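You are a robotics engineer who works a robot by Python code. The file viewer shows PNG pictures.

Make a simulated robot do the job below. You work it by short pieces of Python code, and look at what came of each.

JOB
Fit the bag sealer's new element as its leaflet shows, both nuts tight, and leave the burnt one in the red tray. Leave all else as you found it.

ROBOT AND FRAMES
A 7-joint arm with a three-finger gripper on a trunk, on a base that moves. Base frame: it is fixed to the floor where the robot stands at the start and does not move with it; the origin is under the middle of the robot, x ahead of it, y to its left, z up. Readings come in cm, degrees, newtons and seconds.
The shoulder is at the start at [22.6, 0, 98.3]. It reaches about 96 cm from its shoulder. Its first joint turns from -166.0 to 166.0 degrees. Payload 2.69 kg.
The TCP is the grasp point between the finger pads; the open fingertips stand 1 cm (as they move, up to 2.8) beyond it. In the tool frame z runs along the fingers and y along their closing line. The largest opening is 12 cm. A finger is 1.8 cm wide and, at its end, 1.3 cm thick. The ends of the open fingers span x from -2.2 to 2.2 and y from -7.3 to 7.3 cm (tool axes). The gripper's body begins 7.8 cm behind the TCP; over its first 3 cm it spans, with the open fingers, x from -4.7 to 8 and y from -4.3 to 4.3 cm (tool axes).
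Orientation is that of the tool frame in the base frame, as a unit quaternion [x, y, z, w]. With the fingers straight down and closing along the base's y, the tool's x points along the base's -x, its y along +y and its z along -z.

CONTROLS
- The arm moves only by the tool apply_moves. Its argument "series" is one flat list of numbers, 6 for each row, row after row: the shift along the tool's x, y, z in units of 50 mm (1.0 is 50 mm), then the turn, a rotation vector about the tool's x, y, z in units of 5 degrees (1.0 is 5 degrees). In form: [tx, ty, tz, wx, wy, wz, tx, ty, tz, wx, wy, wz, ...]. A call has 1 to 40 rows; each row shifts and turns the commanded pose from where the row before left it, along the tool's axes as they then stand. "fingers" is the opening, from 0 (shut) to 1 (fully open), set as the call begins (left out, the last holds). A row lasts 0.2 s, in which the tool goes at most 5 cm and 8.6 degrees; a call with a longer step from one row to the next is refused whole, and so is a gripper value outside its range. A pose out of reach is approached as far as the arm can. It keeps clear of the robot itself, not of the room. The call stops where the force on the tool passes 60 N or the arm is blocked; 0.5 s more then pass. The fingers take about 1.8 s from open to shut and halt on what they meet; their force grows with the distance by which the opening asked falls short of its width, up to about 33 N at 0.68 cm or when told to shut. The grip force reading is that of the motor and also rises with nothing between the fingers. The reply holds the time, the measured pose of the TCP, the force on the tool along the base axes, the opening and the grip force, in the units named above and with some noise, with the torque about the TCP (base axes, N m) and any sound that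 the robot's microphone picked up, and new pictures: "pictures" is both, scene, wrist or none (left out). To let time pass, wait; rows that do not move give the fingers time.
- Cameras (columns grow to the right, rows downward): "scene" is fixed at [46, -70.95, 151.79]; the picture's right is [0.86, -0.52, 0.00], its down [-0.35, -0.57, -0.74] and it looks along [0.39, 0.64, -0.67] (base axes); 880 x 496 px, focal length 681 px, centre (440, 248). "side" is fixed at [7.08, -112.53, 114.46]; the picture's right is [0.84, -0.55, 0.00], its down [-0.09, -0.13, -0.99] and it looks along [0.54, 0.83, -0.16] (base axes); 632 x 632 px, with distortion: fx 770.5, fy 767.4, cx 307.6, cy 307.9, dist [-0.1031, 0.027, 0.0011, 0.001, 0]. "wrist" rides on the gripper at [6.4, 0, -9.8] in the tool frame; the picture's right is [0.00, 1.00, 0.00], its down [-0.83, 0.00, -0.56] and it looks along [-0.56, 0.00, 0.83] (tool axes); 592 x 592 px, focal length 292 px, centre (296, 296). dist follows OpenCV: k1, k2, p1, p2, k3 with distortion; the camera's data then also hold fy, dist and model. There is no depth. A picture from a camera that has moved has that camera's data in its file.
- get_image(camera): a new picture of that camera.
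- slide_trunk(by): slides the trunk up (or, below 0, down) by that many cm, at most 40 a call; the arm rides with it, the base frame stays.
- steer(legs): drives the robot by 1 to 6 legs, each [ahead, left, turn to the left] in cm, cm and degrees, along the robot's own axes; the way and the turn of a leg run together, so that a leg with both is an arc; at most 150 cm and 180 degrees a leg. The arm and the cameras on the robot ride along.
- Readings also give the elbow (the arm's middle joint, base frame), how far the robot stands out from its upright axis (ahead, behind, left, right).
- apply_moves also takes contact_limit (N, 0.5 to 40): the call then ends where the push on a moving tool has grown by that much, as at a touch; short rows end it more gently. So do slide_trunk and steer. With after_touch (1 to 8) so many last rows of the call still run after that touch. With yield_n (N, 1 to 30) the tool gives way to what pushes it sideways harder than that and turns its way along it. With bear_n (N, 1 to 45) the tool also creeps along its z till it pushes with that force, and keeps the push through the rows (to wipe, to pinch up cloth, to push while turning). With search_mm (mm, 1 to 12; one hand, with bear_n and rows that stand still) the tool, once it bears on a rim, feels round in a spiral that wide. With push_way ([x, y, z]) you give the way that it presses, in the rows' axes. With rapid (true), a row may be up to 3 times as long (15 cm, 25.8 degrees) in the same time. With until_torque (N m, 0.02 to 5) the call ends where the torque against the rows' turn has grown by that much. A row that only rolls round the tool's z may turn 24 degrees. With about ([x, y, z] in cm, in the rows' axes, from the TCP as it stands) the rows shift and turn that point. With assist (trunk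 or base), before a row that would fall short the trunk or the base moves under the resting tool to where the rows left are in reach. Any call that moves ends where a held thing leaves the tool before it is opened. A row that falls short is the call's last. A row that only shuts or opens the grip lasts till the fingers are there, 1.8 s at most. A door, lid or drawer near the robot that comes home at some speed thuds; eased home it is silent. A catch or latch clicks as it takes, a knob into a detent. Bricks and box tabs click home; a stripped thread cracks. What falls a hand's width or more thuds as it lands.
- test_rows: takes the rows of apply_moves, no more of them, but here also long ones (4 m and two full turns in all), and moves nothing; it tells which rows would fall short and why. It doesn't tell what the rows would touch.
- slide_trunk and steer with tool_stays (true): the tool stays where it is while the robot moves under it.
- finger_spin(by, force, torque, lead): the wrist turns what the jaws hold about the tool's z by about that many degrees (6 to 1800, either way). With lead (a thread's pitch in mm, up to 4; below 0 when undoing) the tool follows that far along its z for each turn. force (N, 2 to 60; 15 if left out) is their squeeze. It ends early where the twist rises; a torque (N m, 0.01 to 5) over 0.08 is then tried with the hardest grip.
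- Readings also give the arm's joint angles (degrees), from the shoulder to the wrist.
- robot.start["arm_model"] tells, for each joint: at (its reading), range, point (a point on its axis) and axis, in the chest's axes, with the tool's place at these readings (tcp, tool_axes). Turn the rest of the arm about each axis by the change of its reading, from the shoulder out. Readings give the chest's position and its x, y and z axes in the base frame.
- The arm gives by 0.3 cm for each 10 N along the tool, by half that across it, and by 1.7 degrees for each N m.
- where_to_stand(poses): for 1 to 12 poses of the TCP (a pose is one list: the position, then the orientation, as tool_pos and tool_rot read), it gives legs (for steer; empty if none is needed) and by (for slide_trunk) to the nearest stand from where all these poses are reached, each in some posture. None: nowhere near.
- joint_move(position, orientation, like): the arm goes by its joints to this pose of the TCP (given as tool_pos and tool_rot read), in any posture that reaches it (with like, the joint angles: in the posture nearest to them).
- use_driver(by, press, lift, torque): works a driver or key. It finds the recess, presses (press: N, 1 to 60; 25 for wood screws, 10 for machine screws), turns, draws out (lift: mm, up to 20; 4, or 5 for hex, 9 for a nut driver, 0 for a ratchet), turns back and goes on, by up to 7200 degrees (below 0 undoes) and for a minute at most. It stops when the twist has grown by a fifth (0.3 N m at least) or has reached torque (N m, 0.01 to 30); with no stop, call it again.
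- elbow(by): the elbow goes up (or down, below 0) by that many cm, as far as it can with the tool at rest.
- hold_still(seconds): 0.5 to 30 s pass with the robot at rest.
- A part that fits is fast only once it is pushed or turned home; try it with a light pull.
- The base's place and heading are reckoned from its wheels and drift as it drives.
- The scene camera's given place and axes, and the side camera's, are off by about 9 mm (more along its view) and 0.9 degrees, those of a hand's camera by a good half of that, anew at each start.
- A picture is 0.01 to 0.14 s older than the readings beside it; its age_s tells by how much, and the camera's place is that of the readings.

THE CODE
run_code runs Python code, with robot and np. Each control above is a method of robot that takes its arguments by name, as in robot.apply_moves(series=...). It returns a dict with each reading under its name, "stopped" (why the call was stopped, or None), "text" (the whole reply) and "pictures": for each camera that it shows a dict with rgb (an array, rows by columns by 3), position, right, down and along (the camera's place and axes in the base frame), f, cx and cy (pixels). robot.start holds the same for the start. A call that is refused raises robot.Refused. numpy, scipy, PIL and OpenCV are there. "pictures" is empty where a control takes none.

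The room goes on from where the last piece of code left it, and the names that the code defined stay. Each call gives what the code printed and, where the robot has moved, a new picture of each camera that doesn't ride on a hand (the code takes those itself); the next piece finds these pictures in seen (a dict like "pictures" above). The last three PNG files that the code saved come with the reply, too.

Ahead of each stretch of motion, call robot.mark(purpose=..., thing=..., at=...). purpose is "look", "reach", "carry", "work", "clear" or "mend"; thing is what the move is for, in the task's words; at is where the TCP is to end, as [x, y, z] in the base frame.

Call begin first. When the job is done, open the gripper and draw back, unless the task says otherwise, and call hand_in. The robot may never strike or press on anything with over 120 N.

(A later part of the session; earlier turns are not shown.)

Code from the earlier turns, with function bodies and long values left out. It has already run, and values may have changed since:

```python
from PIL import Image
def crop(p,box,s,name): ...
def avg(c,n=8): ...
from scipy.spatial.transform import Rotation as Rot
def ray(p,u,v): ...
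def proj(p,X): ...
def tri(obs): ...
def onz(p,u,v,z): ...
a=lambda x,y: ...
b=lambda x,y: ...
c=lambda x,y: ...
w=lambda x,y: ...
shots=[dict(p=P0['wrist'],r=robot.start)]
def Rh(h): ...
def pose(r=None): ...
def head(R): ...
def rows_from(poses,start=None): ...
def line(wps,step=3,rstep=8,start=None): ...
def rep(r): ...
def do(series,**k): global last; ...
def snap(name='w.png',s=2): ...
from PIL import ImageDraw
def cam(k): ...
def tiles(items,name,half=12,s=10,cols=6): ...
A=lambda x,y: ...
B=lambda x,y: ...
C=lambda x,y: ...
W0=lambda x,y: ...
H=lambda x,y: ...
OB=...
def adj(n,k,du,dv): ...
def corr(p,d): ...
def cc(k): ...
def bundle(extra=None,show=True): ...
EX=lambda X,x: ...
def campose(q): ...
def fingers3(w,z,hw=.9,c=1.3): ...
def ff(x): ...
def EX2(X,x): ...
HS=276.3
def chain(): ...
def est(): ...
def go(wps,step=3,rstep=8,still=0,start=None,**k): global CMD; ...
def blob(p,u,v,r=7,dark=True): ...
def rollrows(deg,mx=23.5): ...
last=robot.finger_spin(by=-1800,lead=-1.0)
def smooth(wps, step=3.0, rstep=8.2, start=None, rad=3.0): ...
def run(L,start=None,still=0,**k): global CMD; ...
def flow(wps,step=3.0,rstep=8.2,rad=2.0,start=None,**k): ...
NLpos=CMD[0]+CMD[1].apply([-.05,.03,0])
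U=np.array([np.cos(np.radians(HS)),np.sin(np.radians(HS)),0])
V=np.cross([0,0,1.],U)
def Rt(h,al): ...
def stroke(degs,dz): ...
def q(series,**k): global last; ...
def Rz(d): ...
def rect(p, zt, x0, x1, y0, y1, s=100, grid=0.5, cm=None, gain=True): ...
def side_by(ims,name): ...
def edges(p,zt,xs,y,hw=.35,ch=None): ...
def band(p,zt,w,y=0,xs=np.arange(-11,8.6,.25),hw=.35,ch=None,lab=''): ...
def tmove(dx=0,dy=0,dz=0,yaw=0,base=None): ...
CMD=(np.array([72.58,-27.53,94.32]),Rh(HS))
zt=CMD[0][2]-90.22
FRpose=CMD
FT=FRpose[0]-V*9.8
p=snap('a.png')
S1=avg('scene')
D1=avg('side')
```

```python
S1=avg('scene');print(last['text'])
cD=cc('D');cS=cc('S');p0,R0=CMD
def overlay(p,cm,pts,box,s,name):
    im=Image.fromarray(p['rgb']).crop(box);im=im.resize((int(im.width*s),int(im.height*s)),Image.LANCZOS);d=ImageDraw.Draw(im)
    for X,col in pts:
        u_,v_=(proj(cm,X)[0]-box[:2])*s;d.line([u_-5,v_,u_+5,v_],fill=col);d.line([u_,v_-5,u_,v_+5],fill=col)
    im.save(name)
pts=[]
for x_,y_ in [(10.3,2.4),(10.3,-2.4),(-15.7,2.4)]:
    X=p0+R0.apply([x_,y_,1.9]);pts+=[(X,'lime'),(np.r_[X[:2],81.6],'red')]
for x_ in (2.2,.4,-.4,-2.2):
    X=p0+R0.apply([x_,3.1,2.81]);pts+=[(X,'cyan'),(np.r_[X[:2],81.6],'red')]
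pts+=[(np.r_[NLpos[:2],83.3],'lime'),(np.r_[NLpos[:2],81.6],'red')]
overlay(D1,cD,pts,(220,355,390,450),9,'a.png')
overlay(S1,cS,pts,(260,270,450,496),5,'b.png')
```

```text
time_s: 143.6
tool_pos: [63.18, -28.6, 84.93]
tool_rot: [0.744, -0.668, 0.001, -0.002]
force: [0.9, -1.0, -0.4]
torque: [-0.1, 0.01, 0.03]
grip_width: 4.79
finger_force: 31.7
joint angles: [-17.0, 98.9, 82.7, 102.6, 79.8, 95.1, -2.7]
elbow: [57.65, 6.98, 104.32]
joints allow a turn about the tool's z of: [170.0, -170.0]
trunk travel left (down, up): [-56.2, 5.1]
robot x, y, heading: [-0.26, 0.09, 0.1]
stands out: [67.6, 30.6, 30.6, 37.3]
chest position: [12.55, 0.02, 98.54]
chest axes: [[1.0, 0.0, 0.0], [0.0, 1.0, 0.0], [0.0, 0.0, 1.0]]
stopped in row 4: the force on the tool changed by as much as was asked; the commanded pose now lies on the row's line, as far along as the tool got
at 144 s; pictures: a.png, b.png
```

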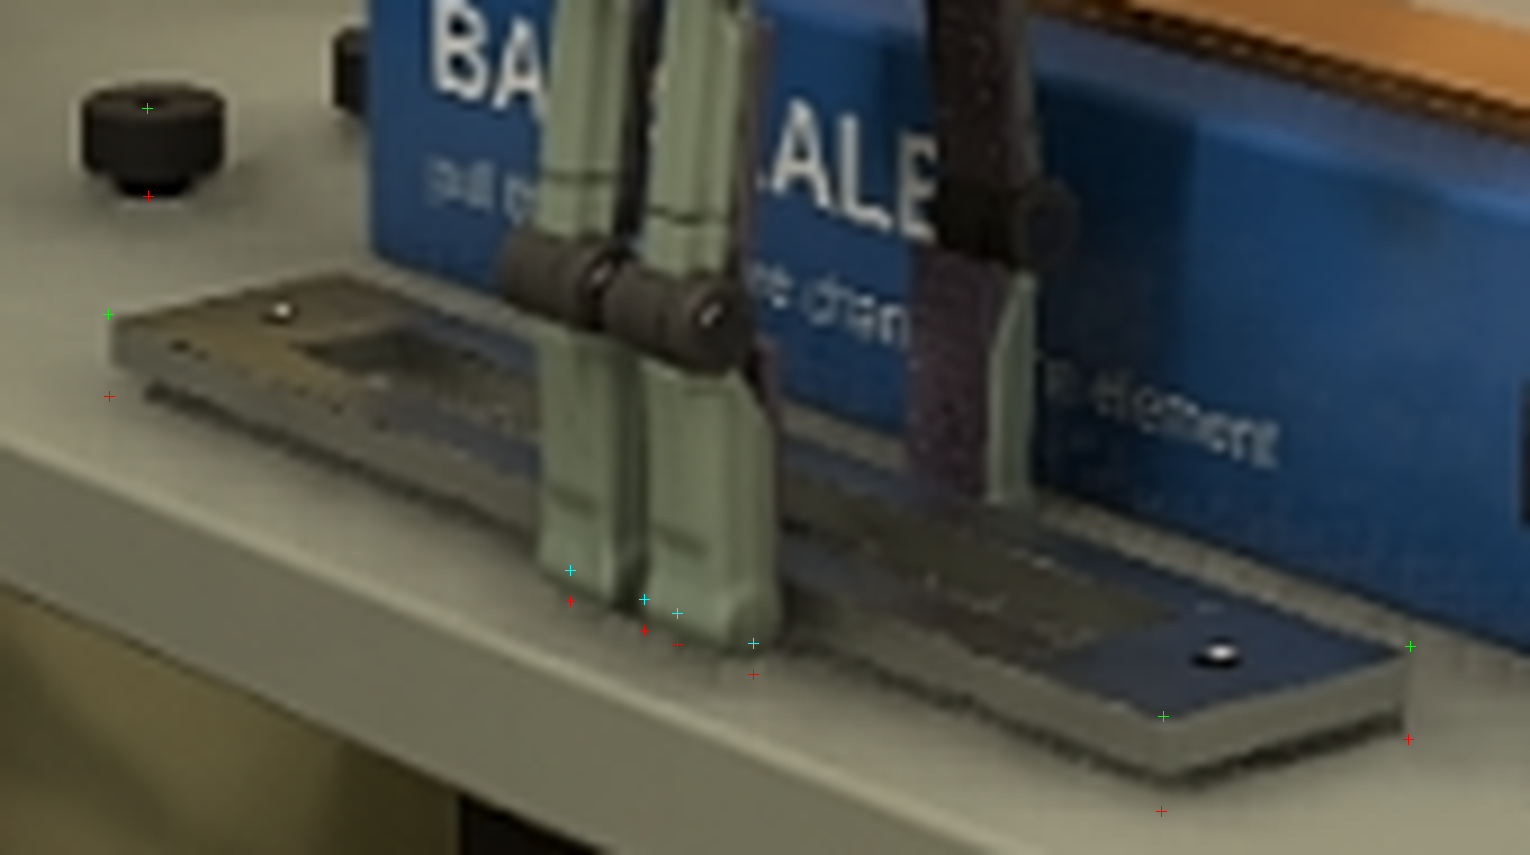

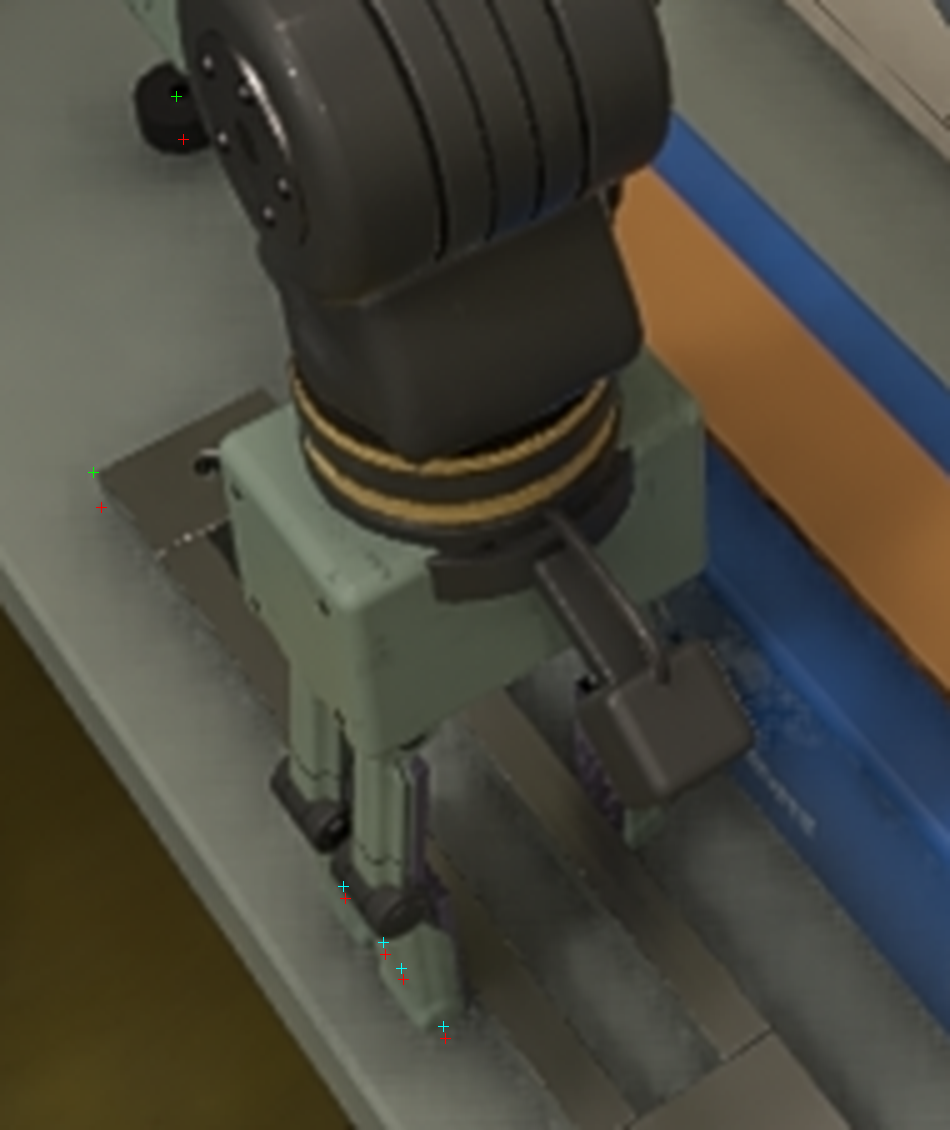

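```python
robot.mark(purpose='clear',thing='clamp frame',at=list(CMD[0]+[0,0,6]))
do([0.]*6,fingers=0.5)
p=snap('c.png');FTshot=len(shots)-1
G=np.array([72.87,-27.5,0])
robot.mark(purpose='reach',thing='cover strip',at=list(G+[0,0,92.0]))
flow([(np.r_[CMD[0][:2],94.5],Rh(HS)),(G+[0,0,95]-V*1,Rh(HS)),(G+[0,0,93.4],Rh(HS))],step=3,rad=2.5)
p=snap('a.png');zt=CMD[0][2]-89.42
band(p,zt,3.4,0,lab='cover');band(p,CMD[0][2]-88.75,7.8,0,xs=np.r_[np.arange(-14,-6,.25),np.arange(2,9,.25)],lab='body')
side_by([rect(p,zt,7.5,10,-1.25,1.25,200),rect(p,zt,-17.5,-13,-1.25,1.25,200)],'b.png')
```

```text
t 144.3 pos [ 63.18 -28.6   84.92] head 276.16 tilt [0.16 0.01] F [-0.3, -0.3, -0.5] T [0.03, -0.01, -0.02] w 6.05 gf 0.1 J [-17.0, 98.9, 82.7, 102.6, 79.8, 95.1, -2.7] stop None
   > mean force: [0.21, -0.2, -0.05]
   > joints allow a turn about the tool's z of: [170.0, -170.0]
shot 21
t 146.5 pos [ 72.68 -27.38  93.31] head 276.00 tilt [ 0.09 -0.24] F [0.1, 0.3, 0.6] T [0.04, -0.01, 0.0] w 6.05 gf 0.0 J [-12.5, 104.6, 79.6, 79.1, 77.2, 102.5, 14.6] stop None
   > joints allow a turn about the tool's z of: [150.0, -190.0]
   cam [ 72.82 -27.47  93.28] 276.28 [ 0.04 -0.15] cmd [ 72.87 -27.5   93.4 ]
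shot 22
cover y0 -0.015 yaw -0.05 width 3.616 taper -0.04 sd 0.007 0.012
body y0 0.025 yaw 0.07 width 7.828 taper -0.00 sd 0.013 0.011
at 147 s; pictures: scene, side, c.png, a.png, b.png
```

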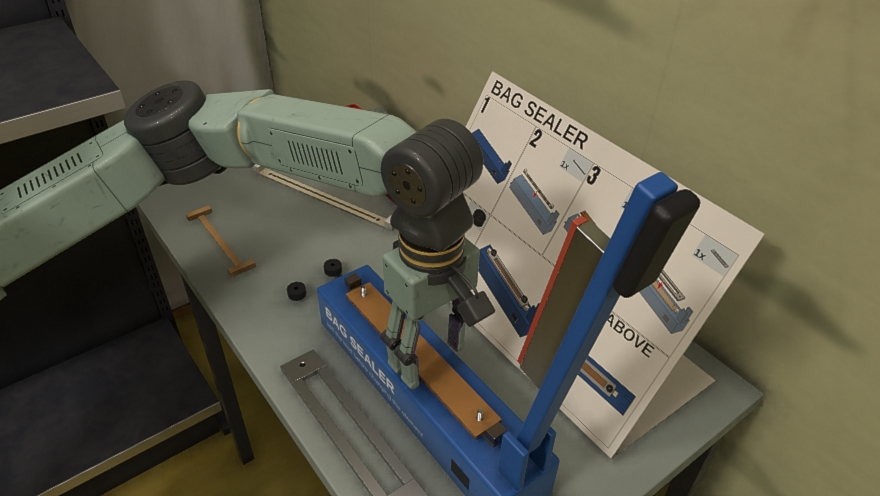

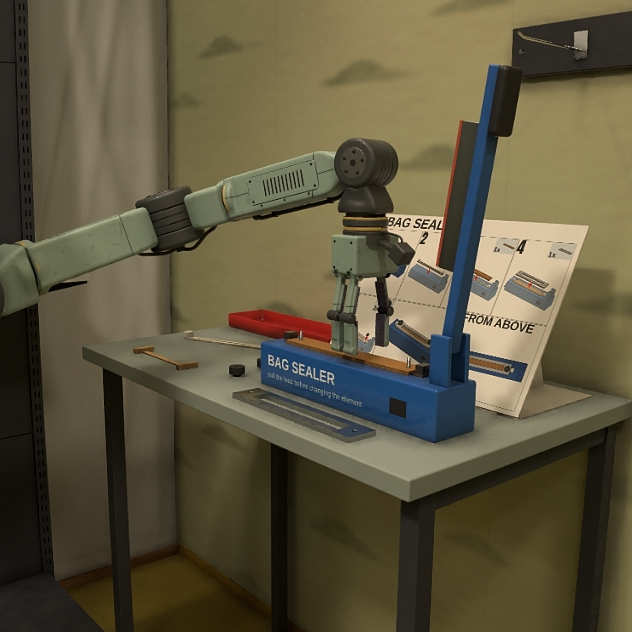

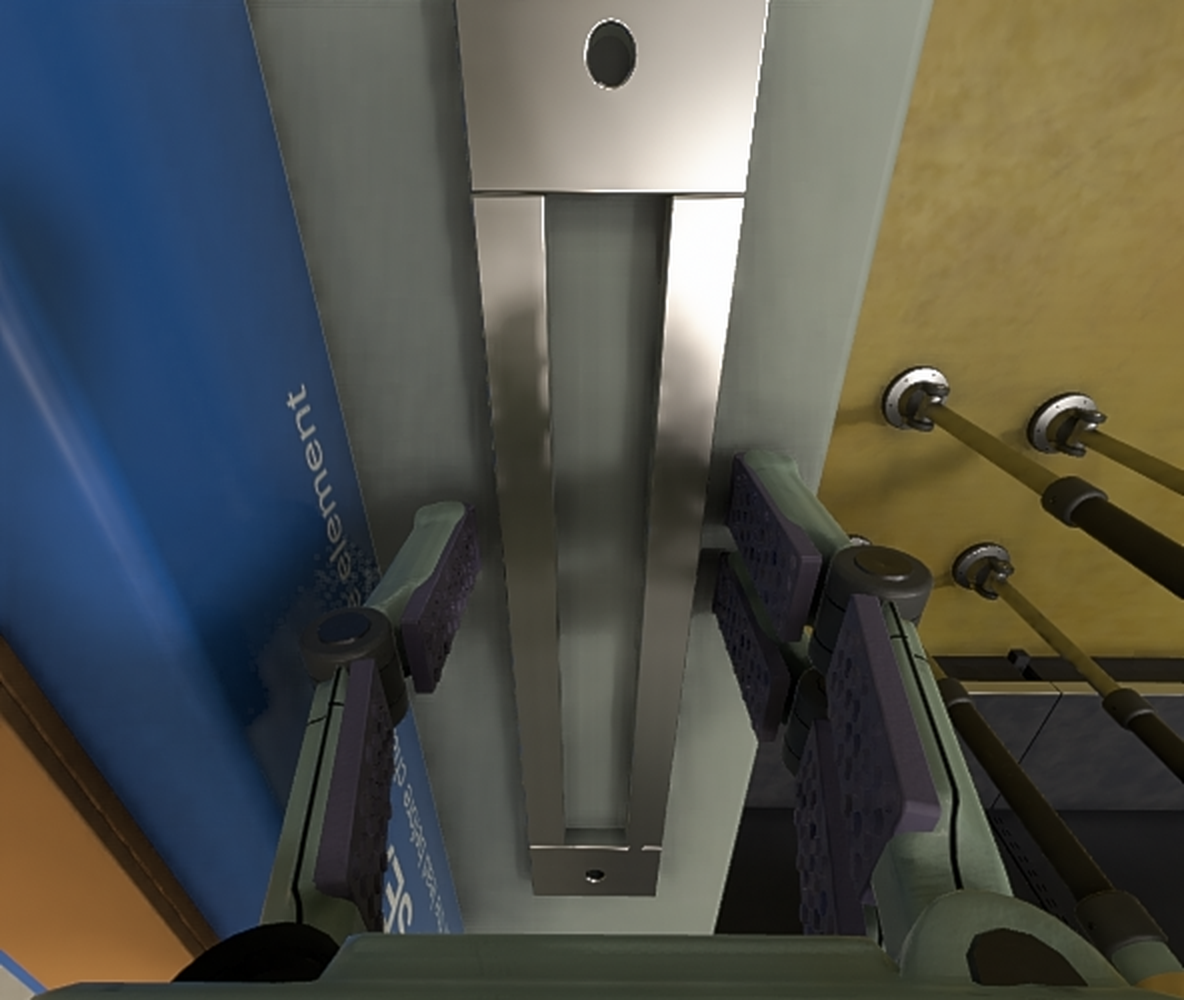

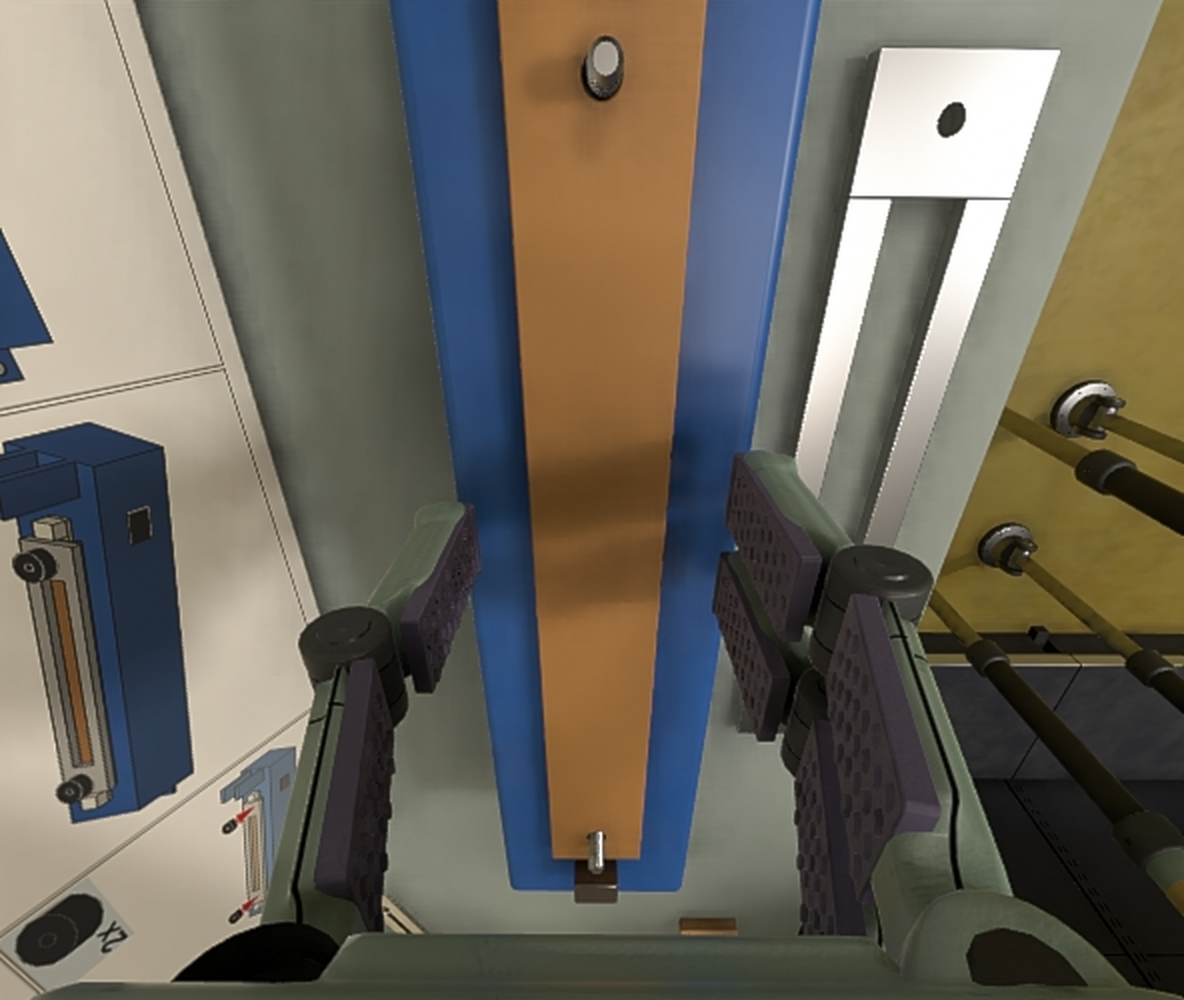

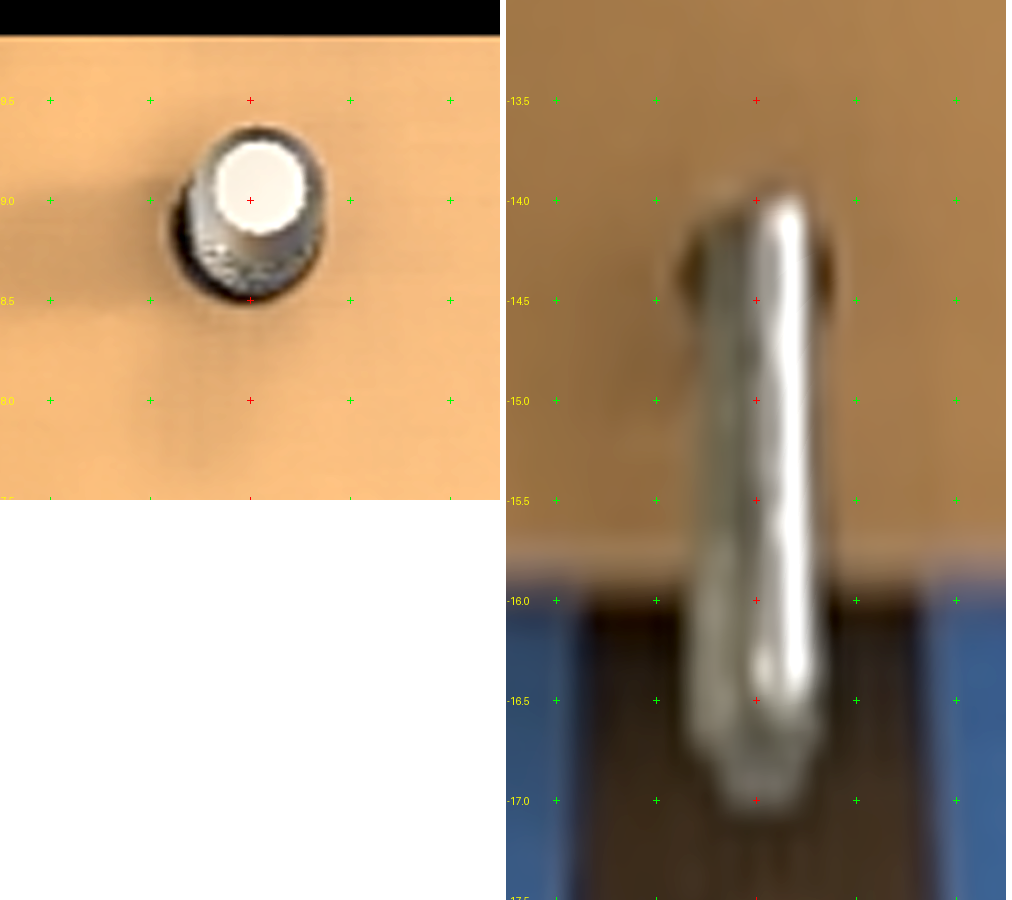

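```python
go([(*tmove(dz=1.0),.35),(*tmove(dz=1.5),.1)],fingers=0.38,contact_limit=3)
p=snap('a.png');zt=2.37
band(p,zt,3.6,0,lab='cover')
side_by([rect(p,zt,7.5,10,-1.25,1.25,200),rect(p,zt,-17.5,-13,-1.25,1.25,200)],'b.png')
D1=avg('side');crop(D1,(310,330,400,380),15,'c.png')
```

```text
t 148.4 pos [ 72.79 -27.45  91.89] head 276.00 tilt [ 0.09 -0.24] F [-0.1, 0.1, 1.4] T [0.03, 0.0, -0.05] w 4.52 gf 0.1 J [-13.0, 103.5, 80.4, 80.4, 78.0, 101.3, 14.2] stop None
   > joints allow a turn about the tool's z of: [150.0, -190.0]
   cam [ 72.9  -27.35  91.85] 276.28 [ 0.1  -0.15] cmd [ 72.87 -27.5   91.9 ]
shot 23
cover y0 0.009 yaw -0.03 width 3.592 taper -0.03 sd 0.007 0.011
at 148 s; pictures: scene, side, a.png, b.png, c.png
```

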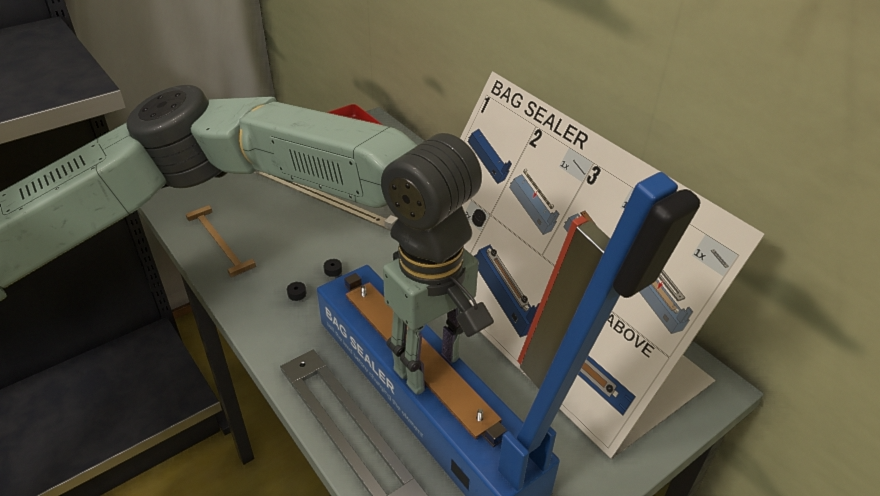

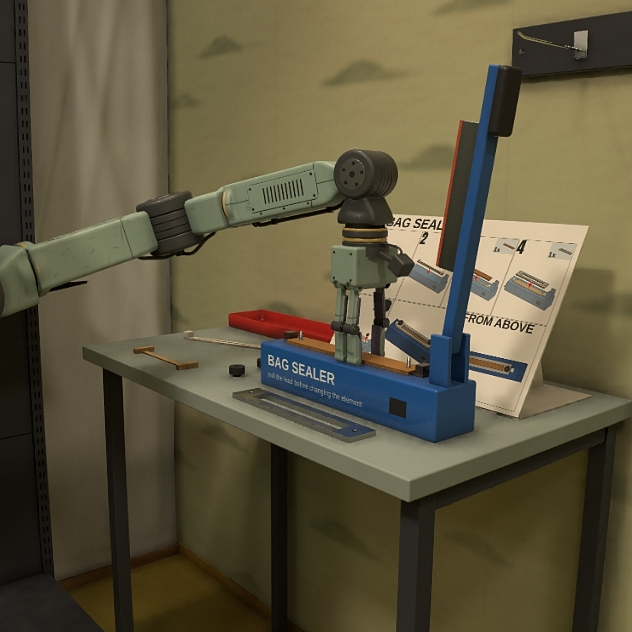

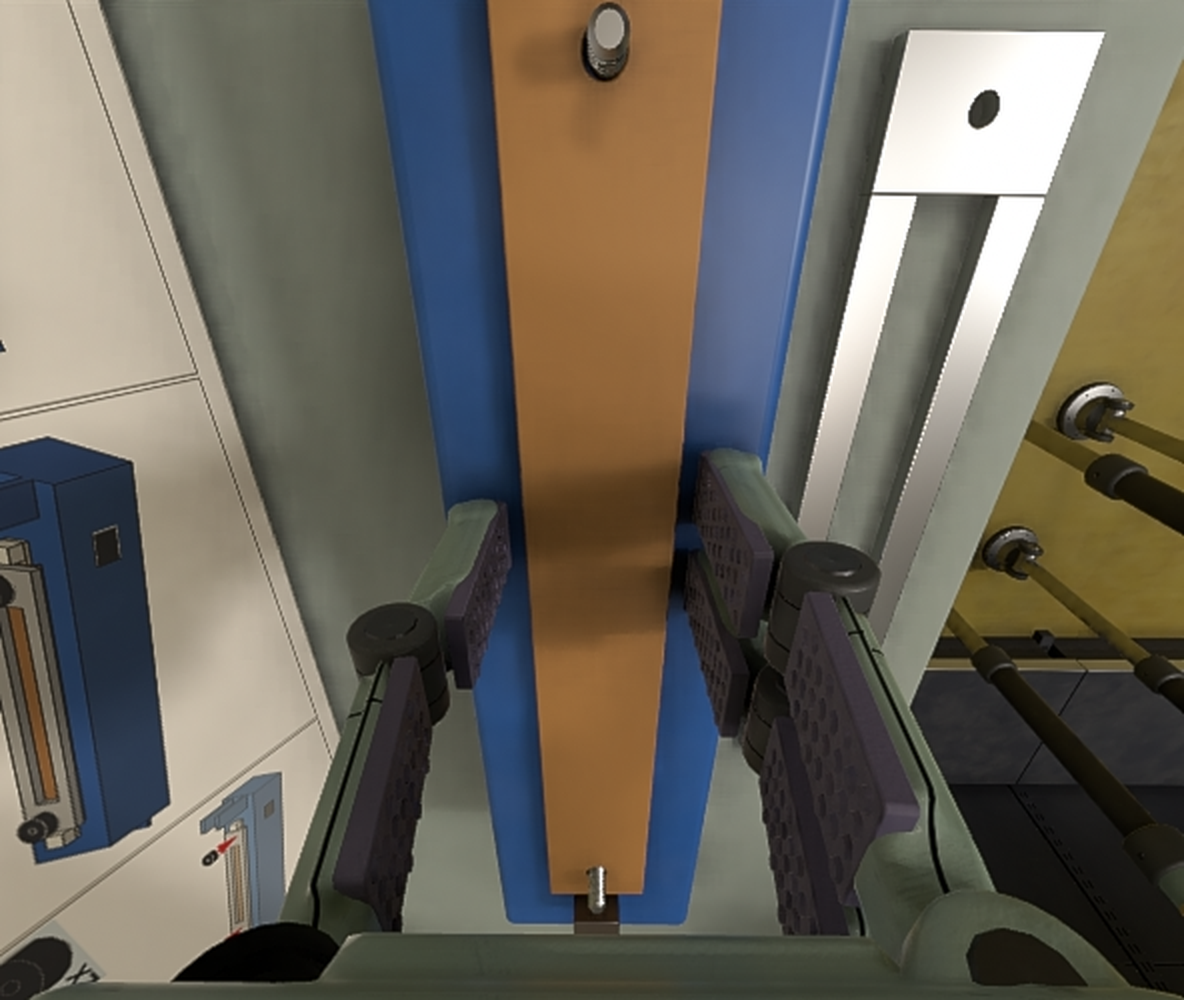

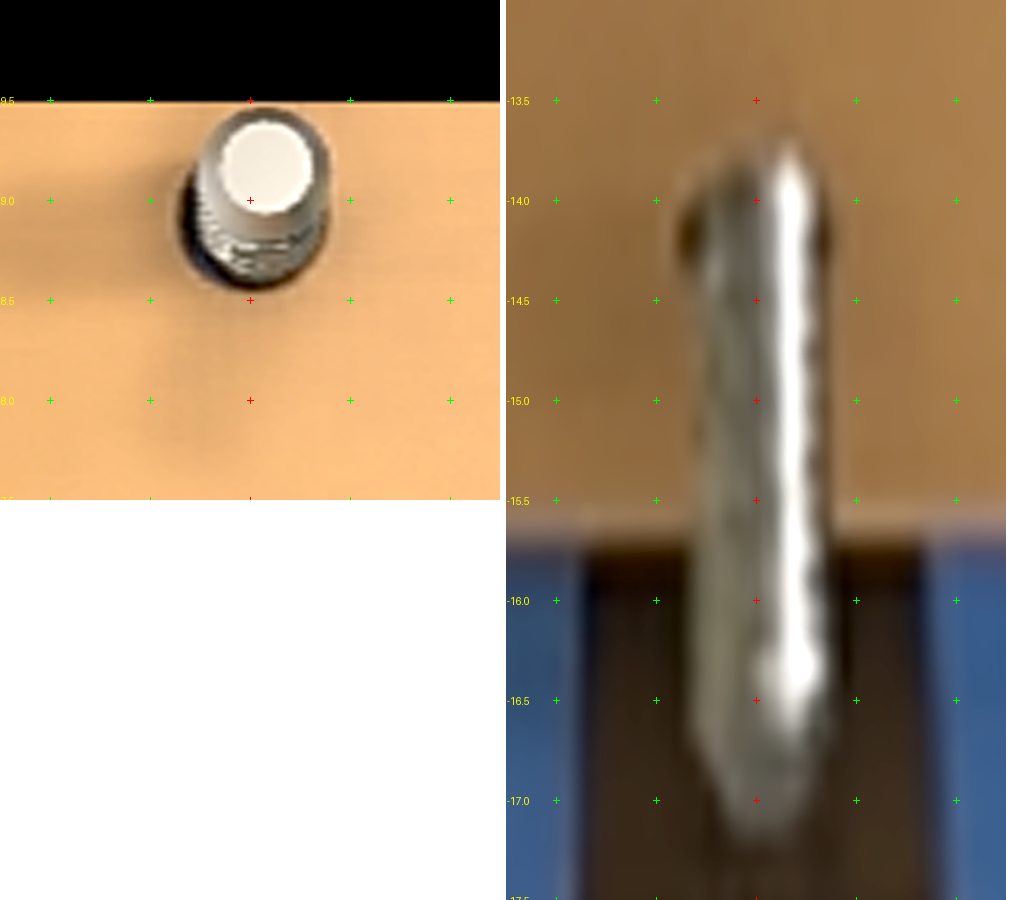

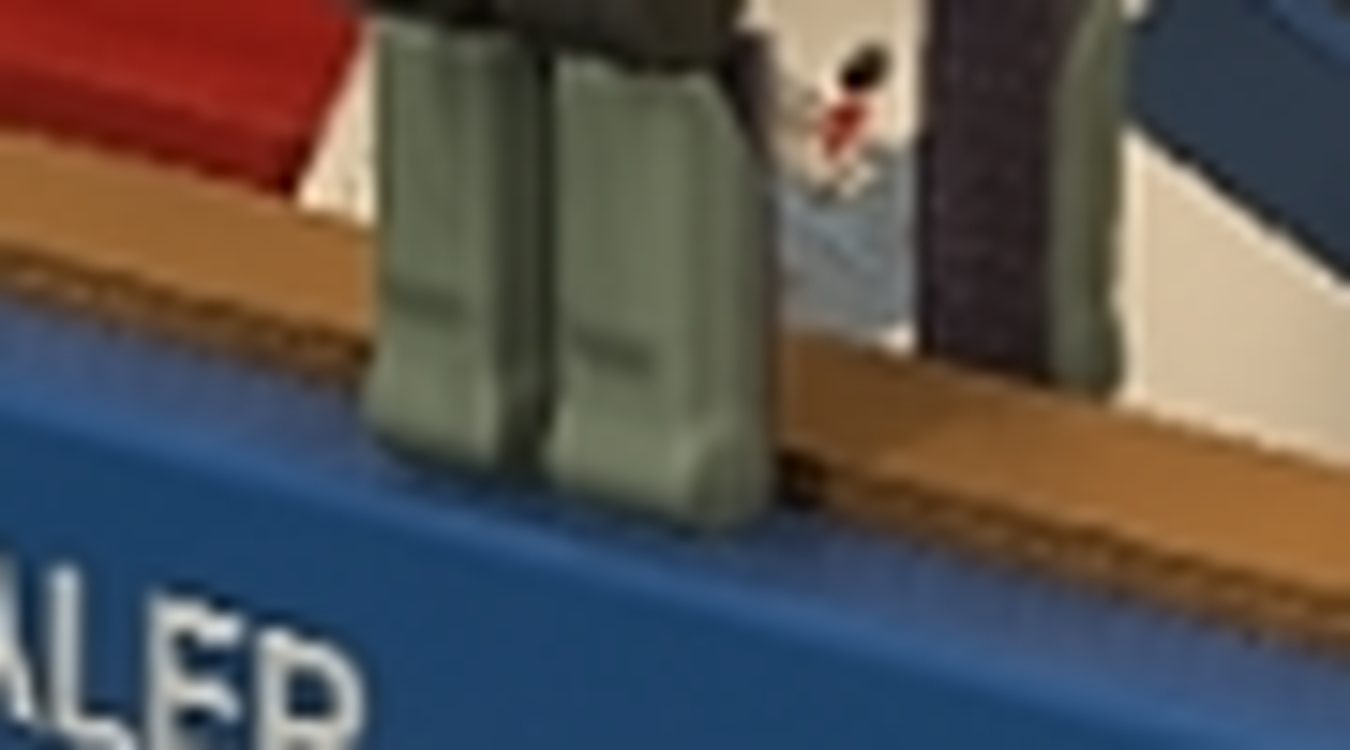

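```python
go([tmove(dz=-.08)],fingers=0.265,still=2)
CVpose=CMD;p=snap('a.png');CVshot=len(shots)-1
robot.mark(purpose='carry',thing='cover strip',at=[60.6,12.8,85.4])
go([(CMD[0]+[0,0,1.5],CMD[1],.3),(CMD[0]+[0,0,2.6],CMD[1],.55)],contact_limit=6)
p=snap('a.png');zt=2.4;band(p,zt,3.6,0,lab='cover',xs=np.r_[np.arange(-14,-8,.25),np.arange(3,9,.25)])
side_by([rect(p,zt,7.5,10,-1.25,1.25,200),rect(p,zt,-16,-11,-1.25,1.25,200)],'b.png')
S1=avg('scene');crop(S1,(170,190,280,290),10,'c.png')
```

```text
t 149.6 pos [ 72.77 -27.45  91.92] head 276.16 tilt [ 0.01 -0.16] F [0.0, 0.6, 0.3] T [0.0, -0.01, -0.02] w 3.59 gf 19.0 J [-13.0, 103.5, 80.4, 80.3, 78.0, 101.4, 14.2] stop None
   > mean force: [-0.52, -0.16, 0.23]
   > joints allow a turn about the tool's z of: [150.0, -190.0]
   cam [ 72.88 -27.35  91.88] 276.30 [ 0.01 -0.13] cmd [ 72.87 -27.5   91.98]
shot 24
t 151.6 pos [ 72.7  -27.42  94.49] head 276.16 tilt [ 0.01 -0.16] F [0.3, 0.1, -1.0] T [0.01, -0.05, -0.03] w 3.59 gf 19.4 J [-12.1, 105.6, 79.1, 78.0, 76.6, 103.4, 14.9] stop None
   > joints allow a turn about the tool's z of: [150.0, -190.0]
   cam [ 72.88 -27.59  94.42] 276.39 [ 0.03 -0.09] cmd [ 72.87 -27.5   94.58]
shot 25
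cover y0 0.009 yaw 0.08 width 3.600 taper -0.00 sd 0.006 0.012
at 152 s; pictures: scene, side, a.png, b.png, c.png
```

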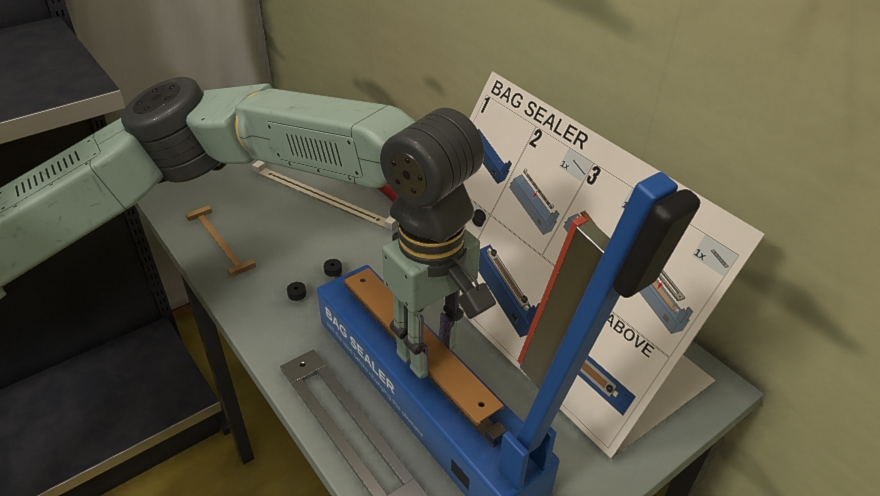

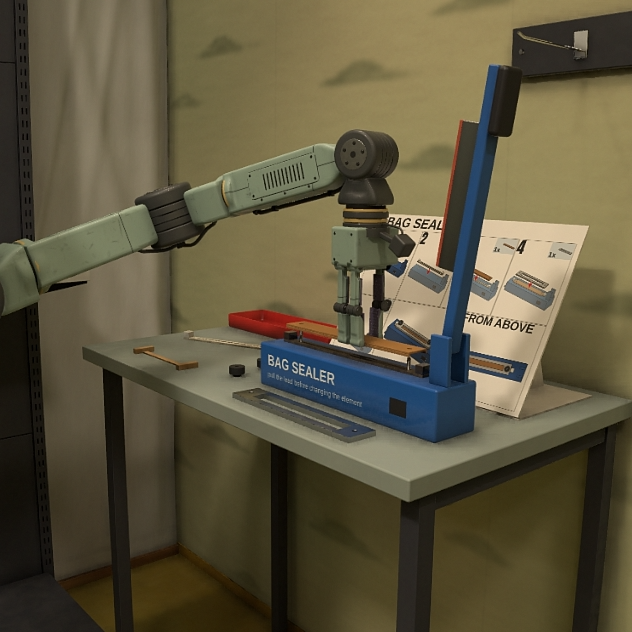

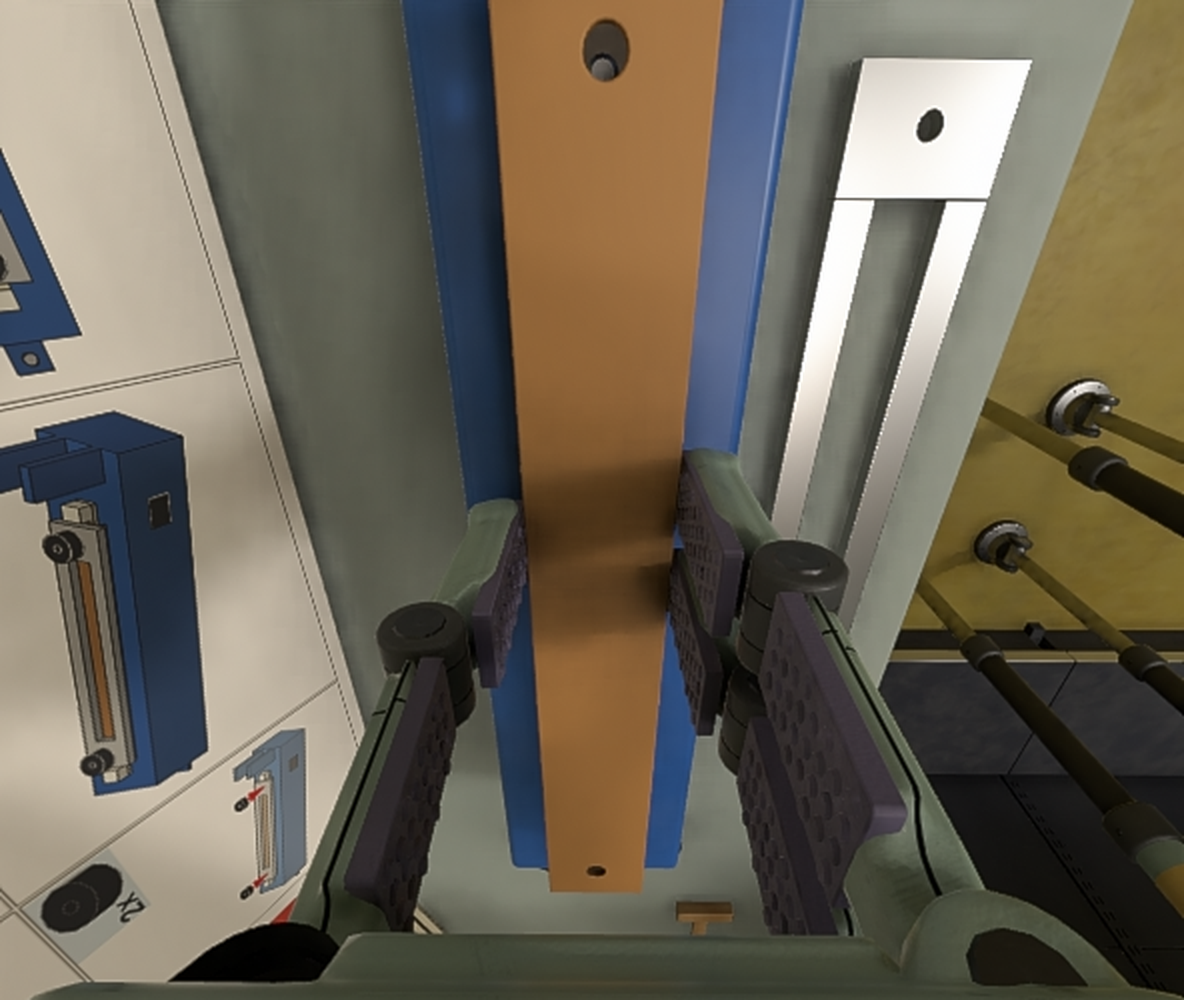

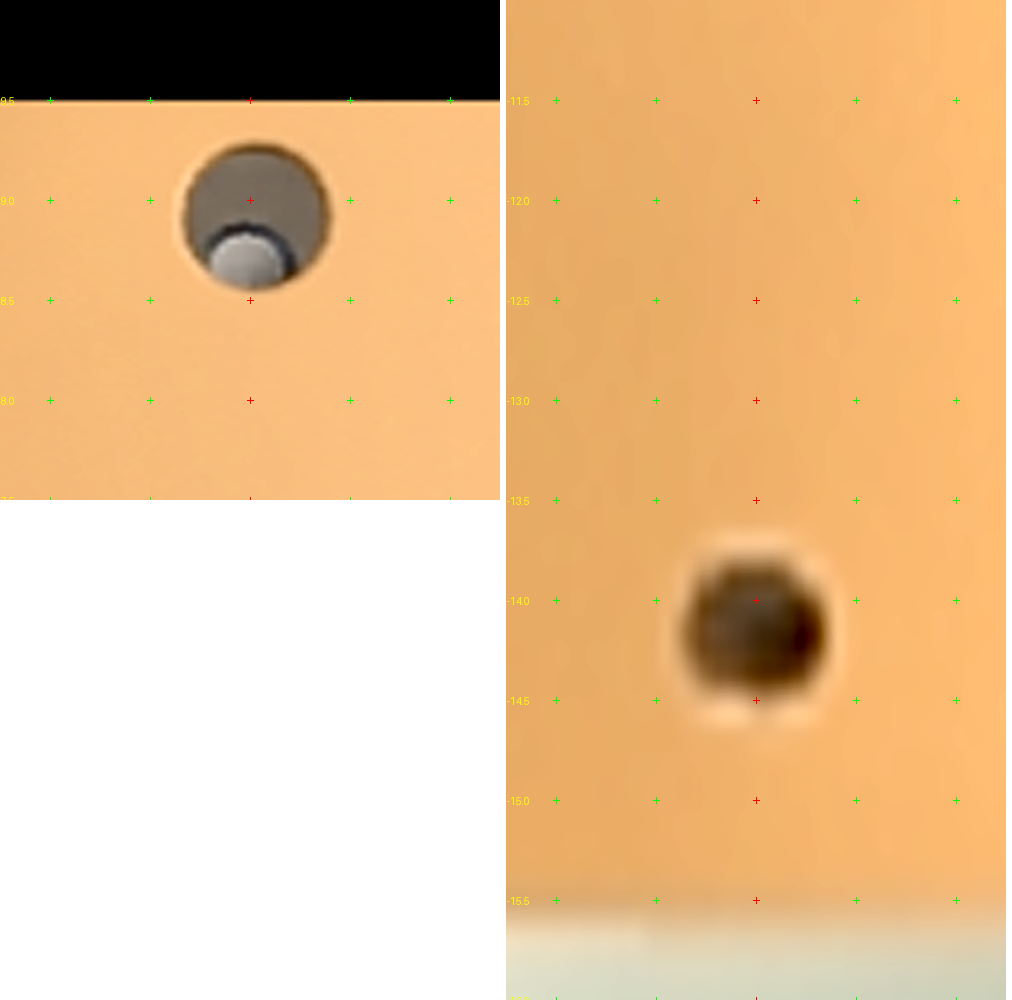

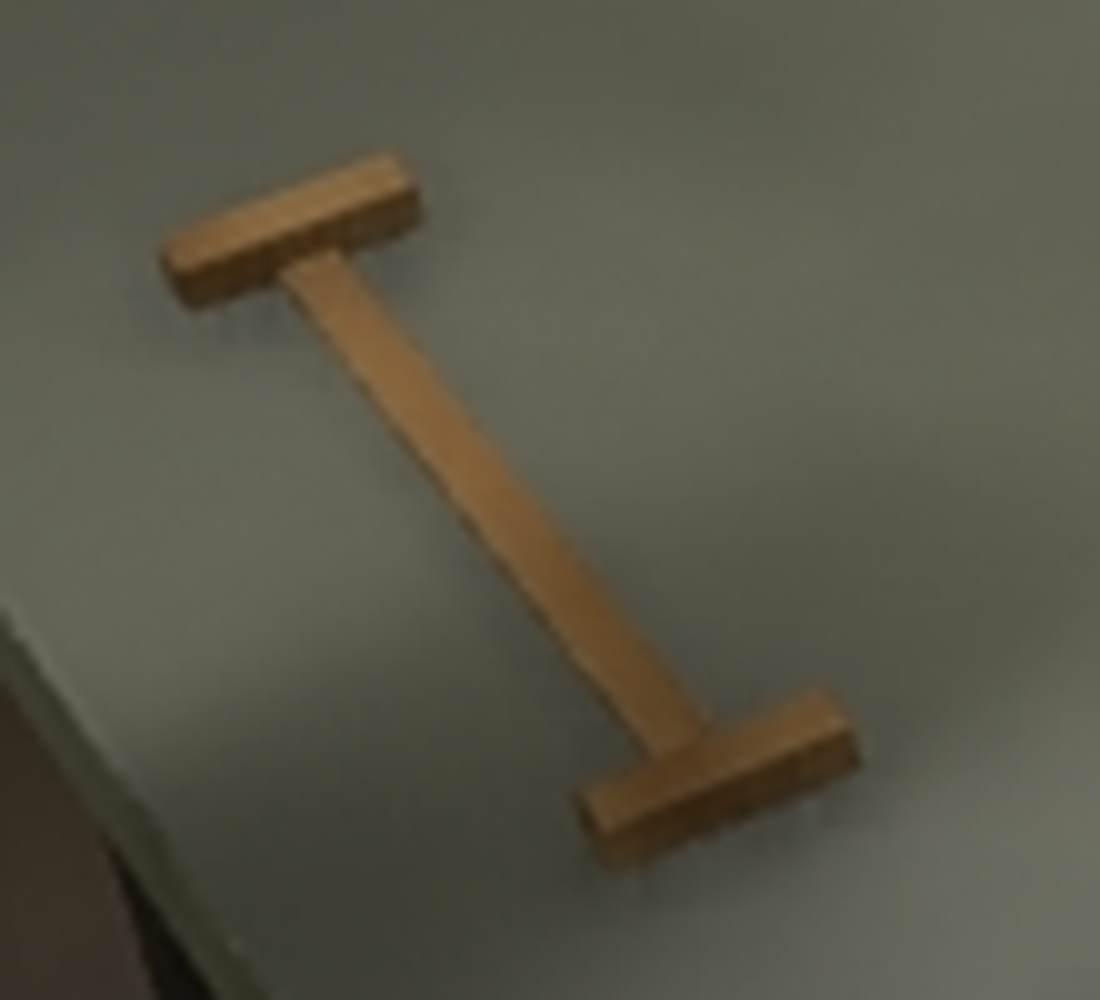

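```python
wN,e1=tri([(cS,170+71.7,190+76.0),(cD,*OB['woodN']['D']),(cc(2),*OB['woodN'][2]),(cc(9),*H(238,645)),(cc(8),*H(251,632))])
wF,e2=tri([(cS,170+29.0,190+21.3),(cD,*C(135,231)),(cc(2),*H(660,857))])
print(wN,e1,wF,e2,np.degrees(np.arctan2(*(wN-wF)[1::-1]))%360)
WC=(wN+wF)/2;WP=WC+U*2.65;WP[2]=0;print(WP)
L=smooth([(CMD[0]+[-1,3,.8],Rh(HS)),(WP+[0,-1,94.5],Rh(HS)),(WP+[0,0,90],Rh(HS)),(WP+[0,0,86.3],Rh(HS))],step=3.5,rad=2.5)
print(robot.test_rows(series=rows_from(L,CMD))['text'])
```

```text
[61.1   7.28 82.59] [0.04 0.05 0.1  0.12 0.07] [59.33 23.07 82.56] [0.06 0.06 0.09] 276.39290504755377
[60.51 12.54  0.  ]
every row is in reach
at 152 s; pictures: scene, side
```

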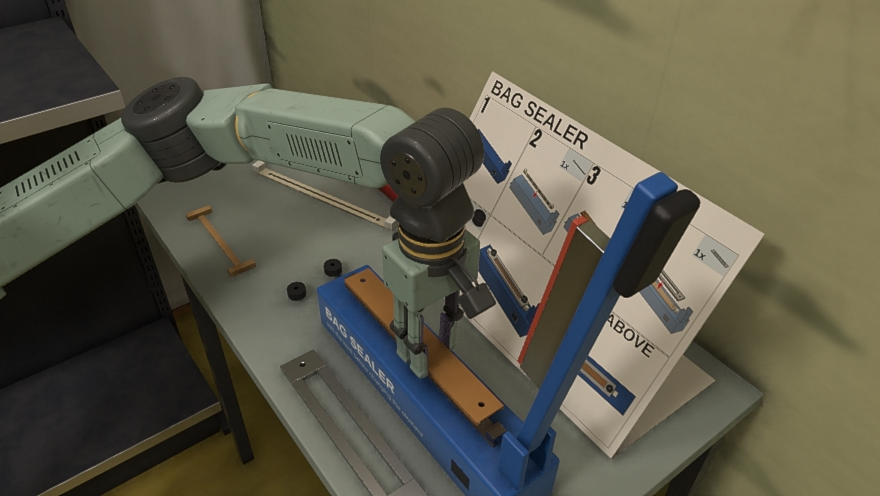

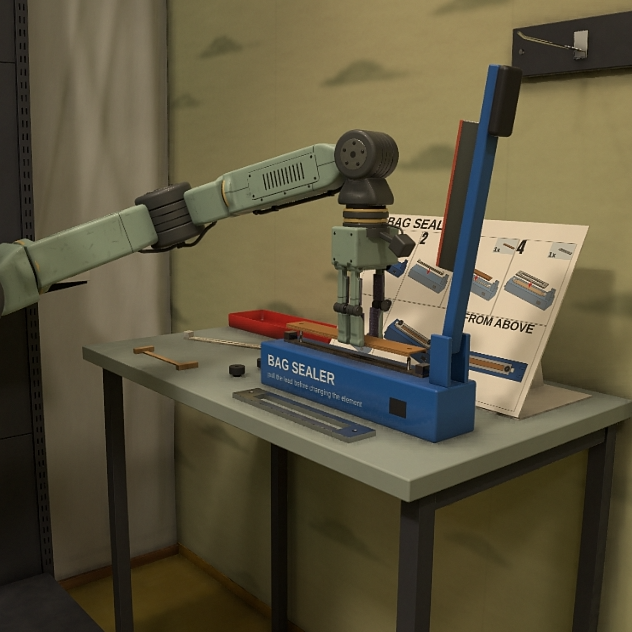

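```python
print('shelf corner',tri([(cS,121,92),(cD,88,264)]))
for uv_ in [(10,0),(60,42),(121,92),(0,127)]: print(onz(cS,*uv_,100.5))
c0=cc(0)
print([onz(c0,x/1.7,y/1.7,20) for x,y in [(828,256),(888,0),(1000,240)]])
AM=robot.start['arm_model']
def fk(J):
    T=np.eye(4);pts=[]
    for a0,pt,ax,j in zip(AM['at'],AM['point'],AM['axis'],J):
        pts.append(T[:3,:3]@np.array(pt)+T[:3,3])
        R=Rot.from_rotvec(np.array(ax)*np.radians(j-a0)).as_matrix();M=np.eye(4);M[:3,:3]=R;M[:3,3]=np.array(pt)-R@np.array(pt);T=T@M
    ch=np.array(last['chest position'])
    return T[:3,:3]@np.array(AM['tcp'])+T[:3,3]+ch,T[:3,:3]@np.array(AM['tool_axes']).T,np.array(pts)+ch
for k in (9,16,20,25): print(k,shots[k]['r']['tool_pos'],shots[k]['r']['elbow'],fk(shots[k]['r']['joint angles'])[0])
crop(S1,(0,0,260,496),2,'a.png');crop(avg('side'),(0,150,200,400),4,'b.png')
```

```text
shelf corner (array([54.6 , 40.03, 97.2 ]), array([0.27, 0.27]))
[ 43.87  78.92 100.5 ]
[ 49.13  55.45 100.5 ]
[ 54.35  32.93 100.5 ]
[ 37.88  30.7  100.5 ]
[array([53.41, 35.73, 20.  ]), array([23.28, 32.38, 20.  ]), array([50.87, 62.56, 20.  ])]
9 [65.9, -1.87, 85.0] [45.12, 27.24, 105.2] [65.9  -1.91 84.95]
16 [72.66, -0.07, 85.09] [48.02, 25.1, 105.35] [72.53  0.07 85.21]
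20 [63.21, -28.63, 84.96] [57.41, 6.68, 104.67] [ 63.11 -28.5   84.89]
25 [72.7, -27.42, 94.49] [57.09, 3.78, 108.88] [ 72.71 -27.45  94.55]
at 152 s; pictures: a.png, b.png
```

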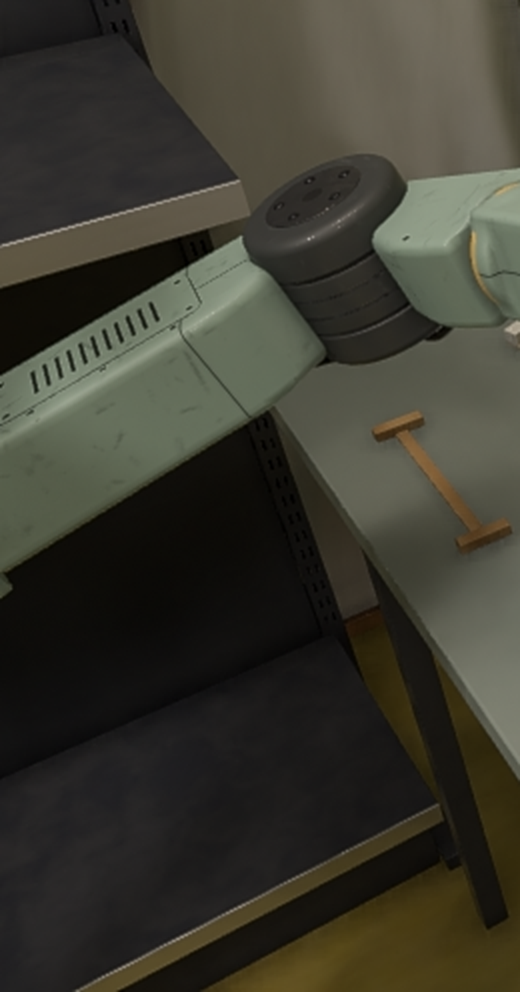

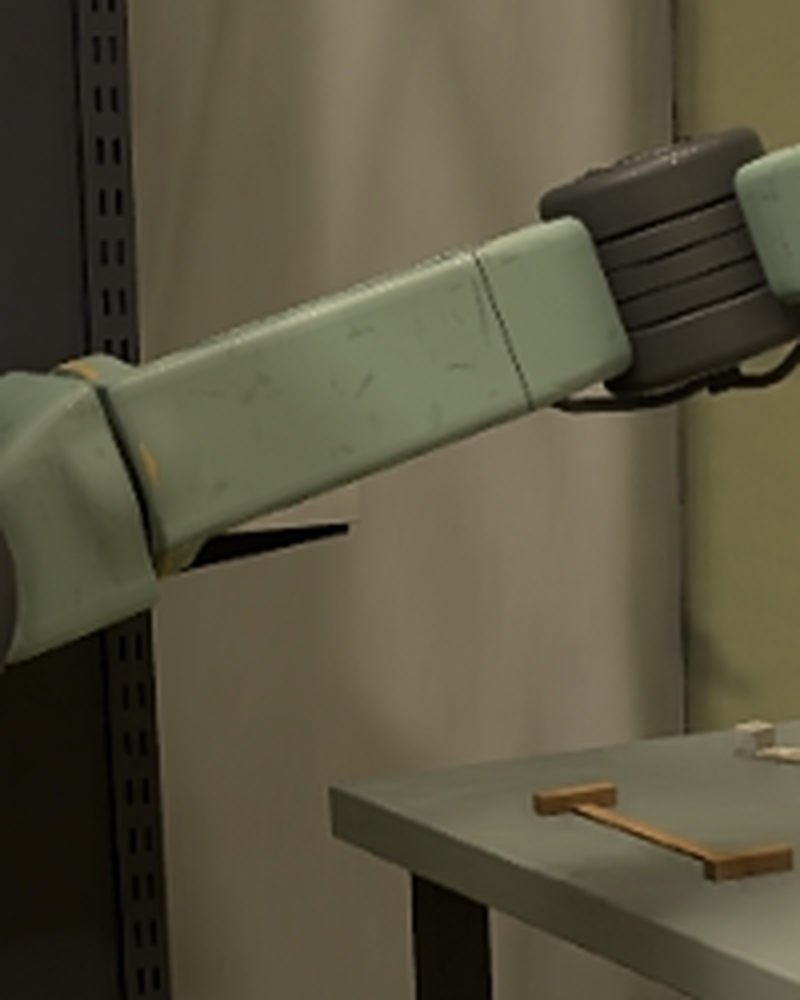

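```python
run(L);print(last['elbow'],fk(last['joint angles'])[0])
p=snap('a.png');D1=avg('side');crop(D1,(100,310,240,390),10,'b.png');S1=avg('scene');crop(S1,(150,170,300,320),7,'c.png')
```

```text
t 155.3 pos [60.77 12.53 86.07] head 276.00 tilt [ 0.09 -0.24] F [-0.1, 0.4, -0.2] T [-0.03, 0.02, -0.02] w 3.59 gf 19.4 J [-80.5, 101.4, 78.6, 120.9, 74.2, 93.6, 41.9] stop None
   > joints allow a turn about the tool's z of: [130.0, -100.0]
   cam [60.88 12.54 86.01] 276.29 [-0.01 -0.11] cmd [60.51 12.54 86.3 ]
[31.68, 34.03, 106.33] [60.66 12.55 86.05]
shot 26
at 155 s; pictures: scene, side, a.png, b.png, c.png
```

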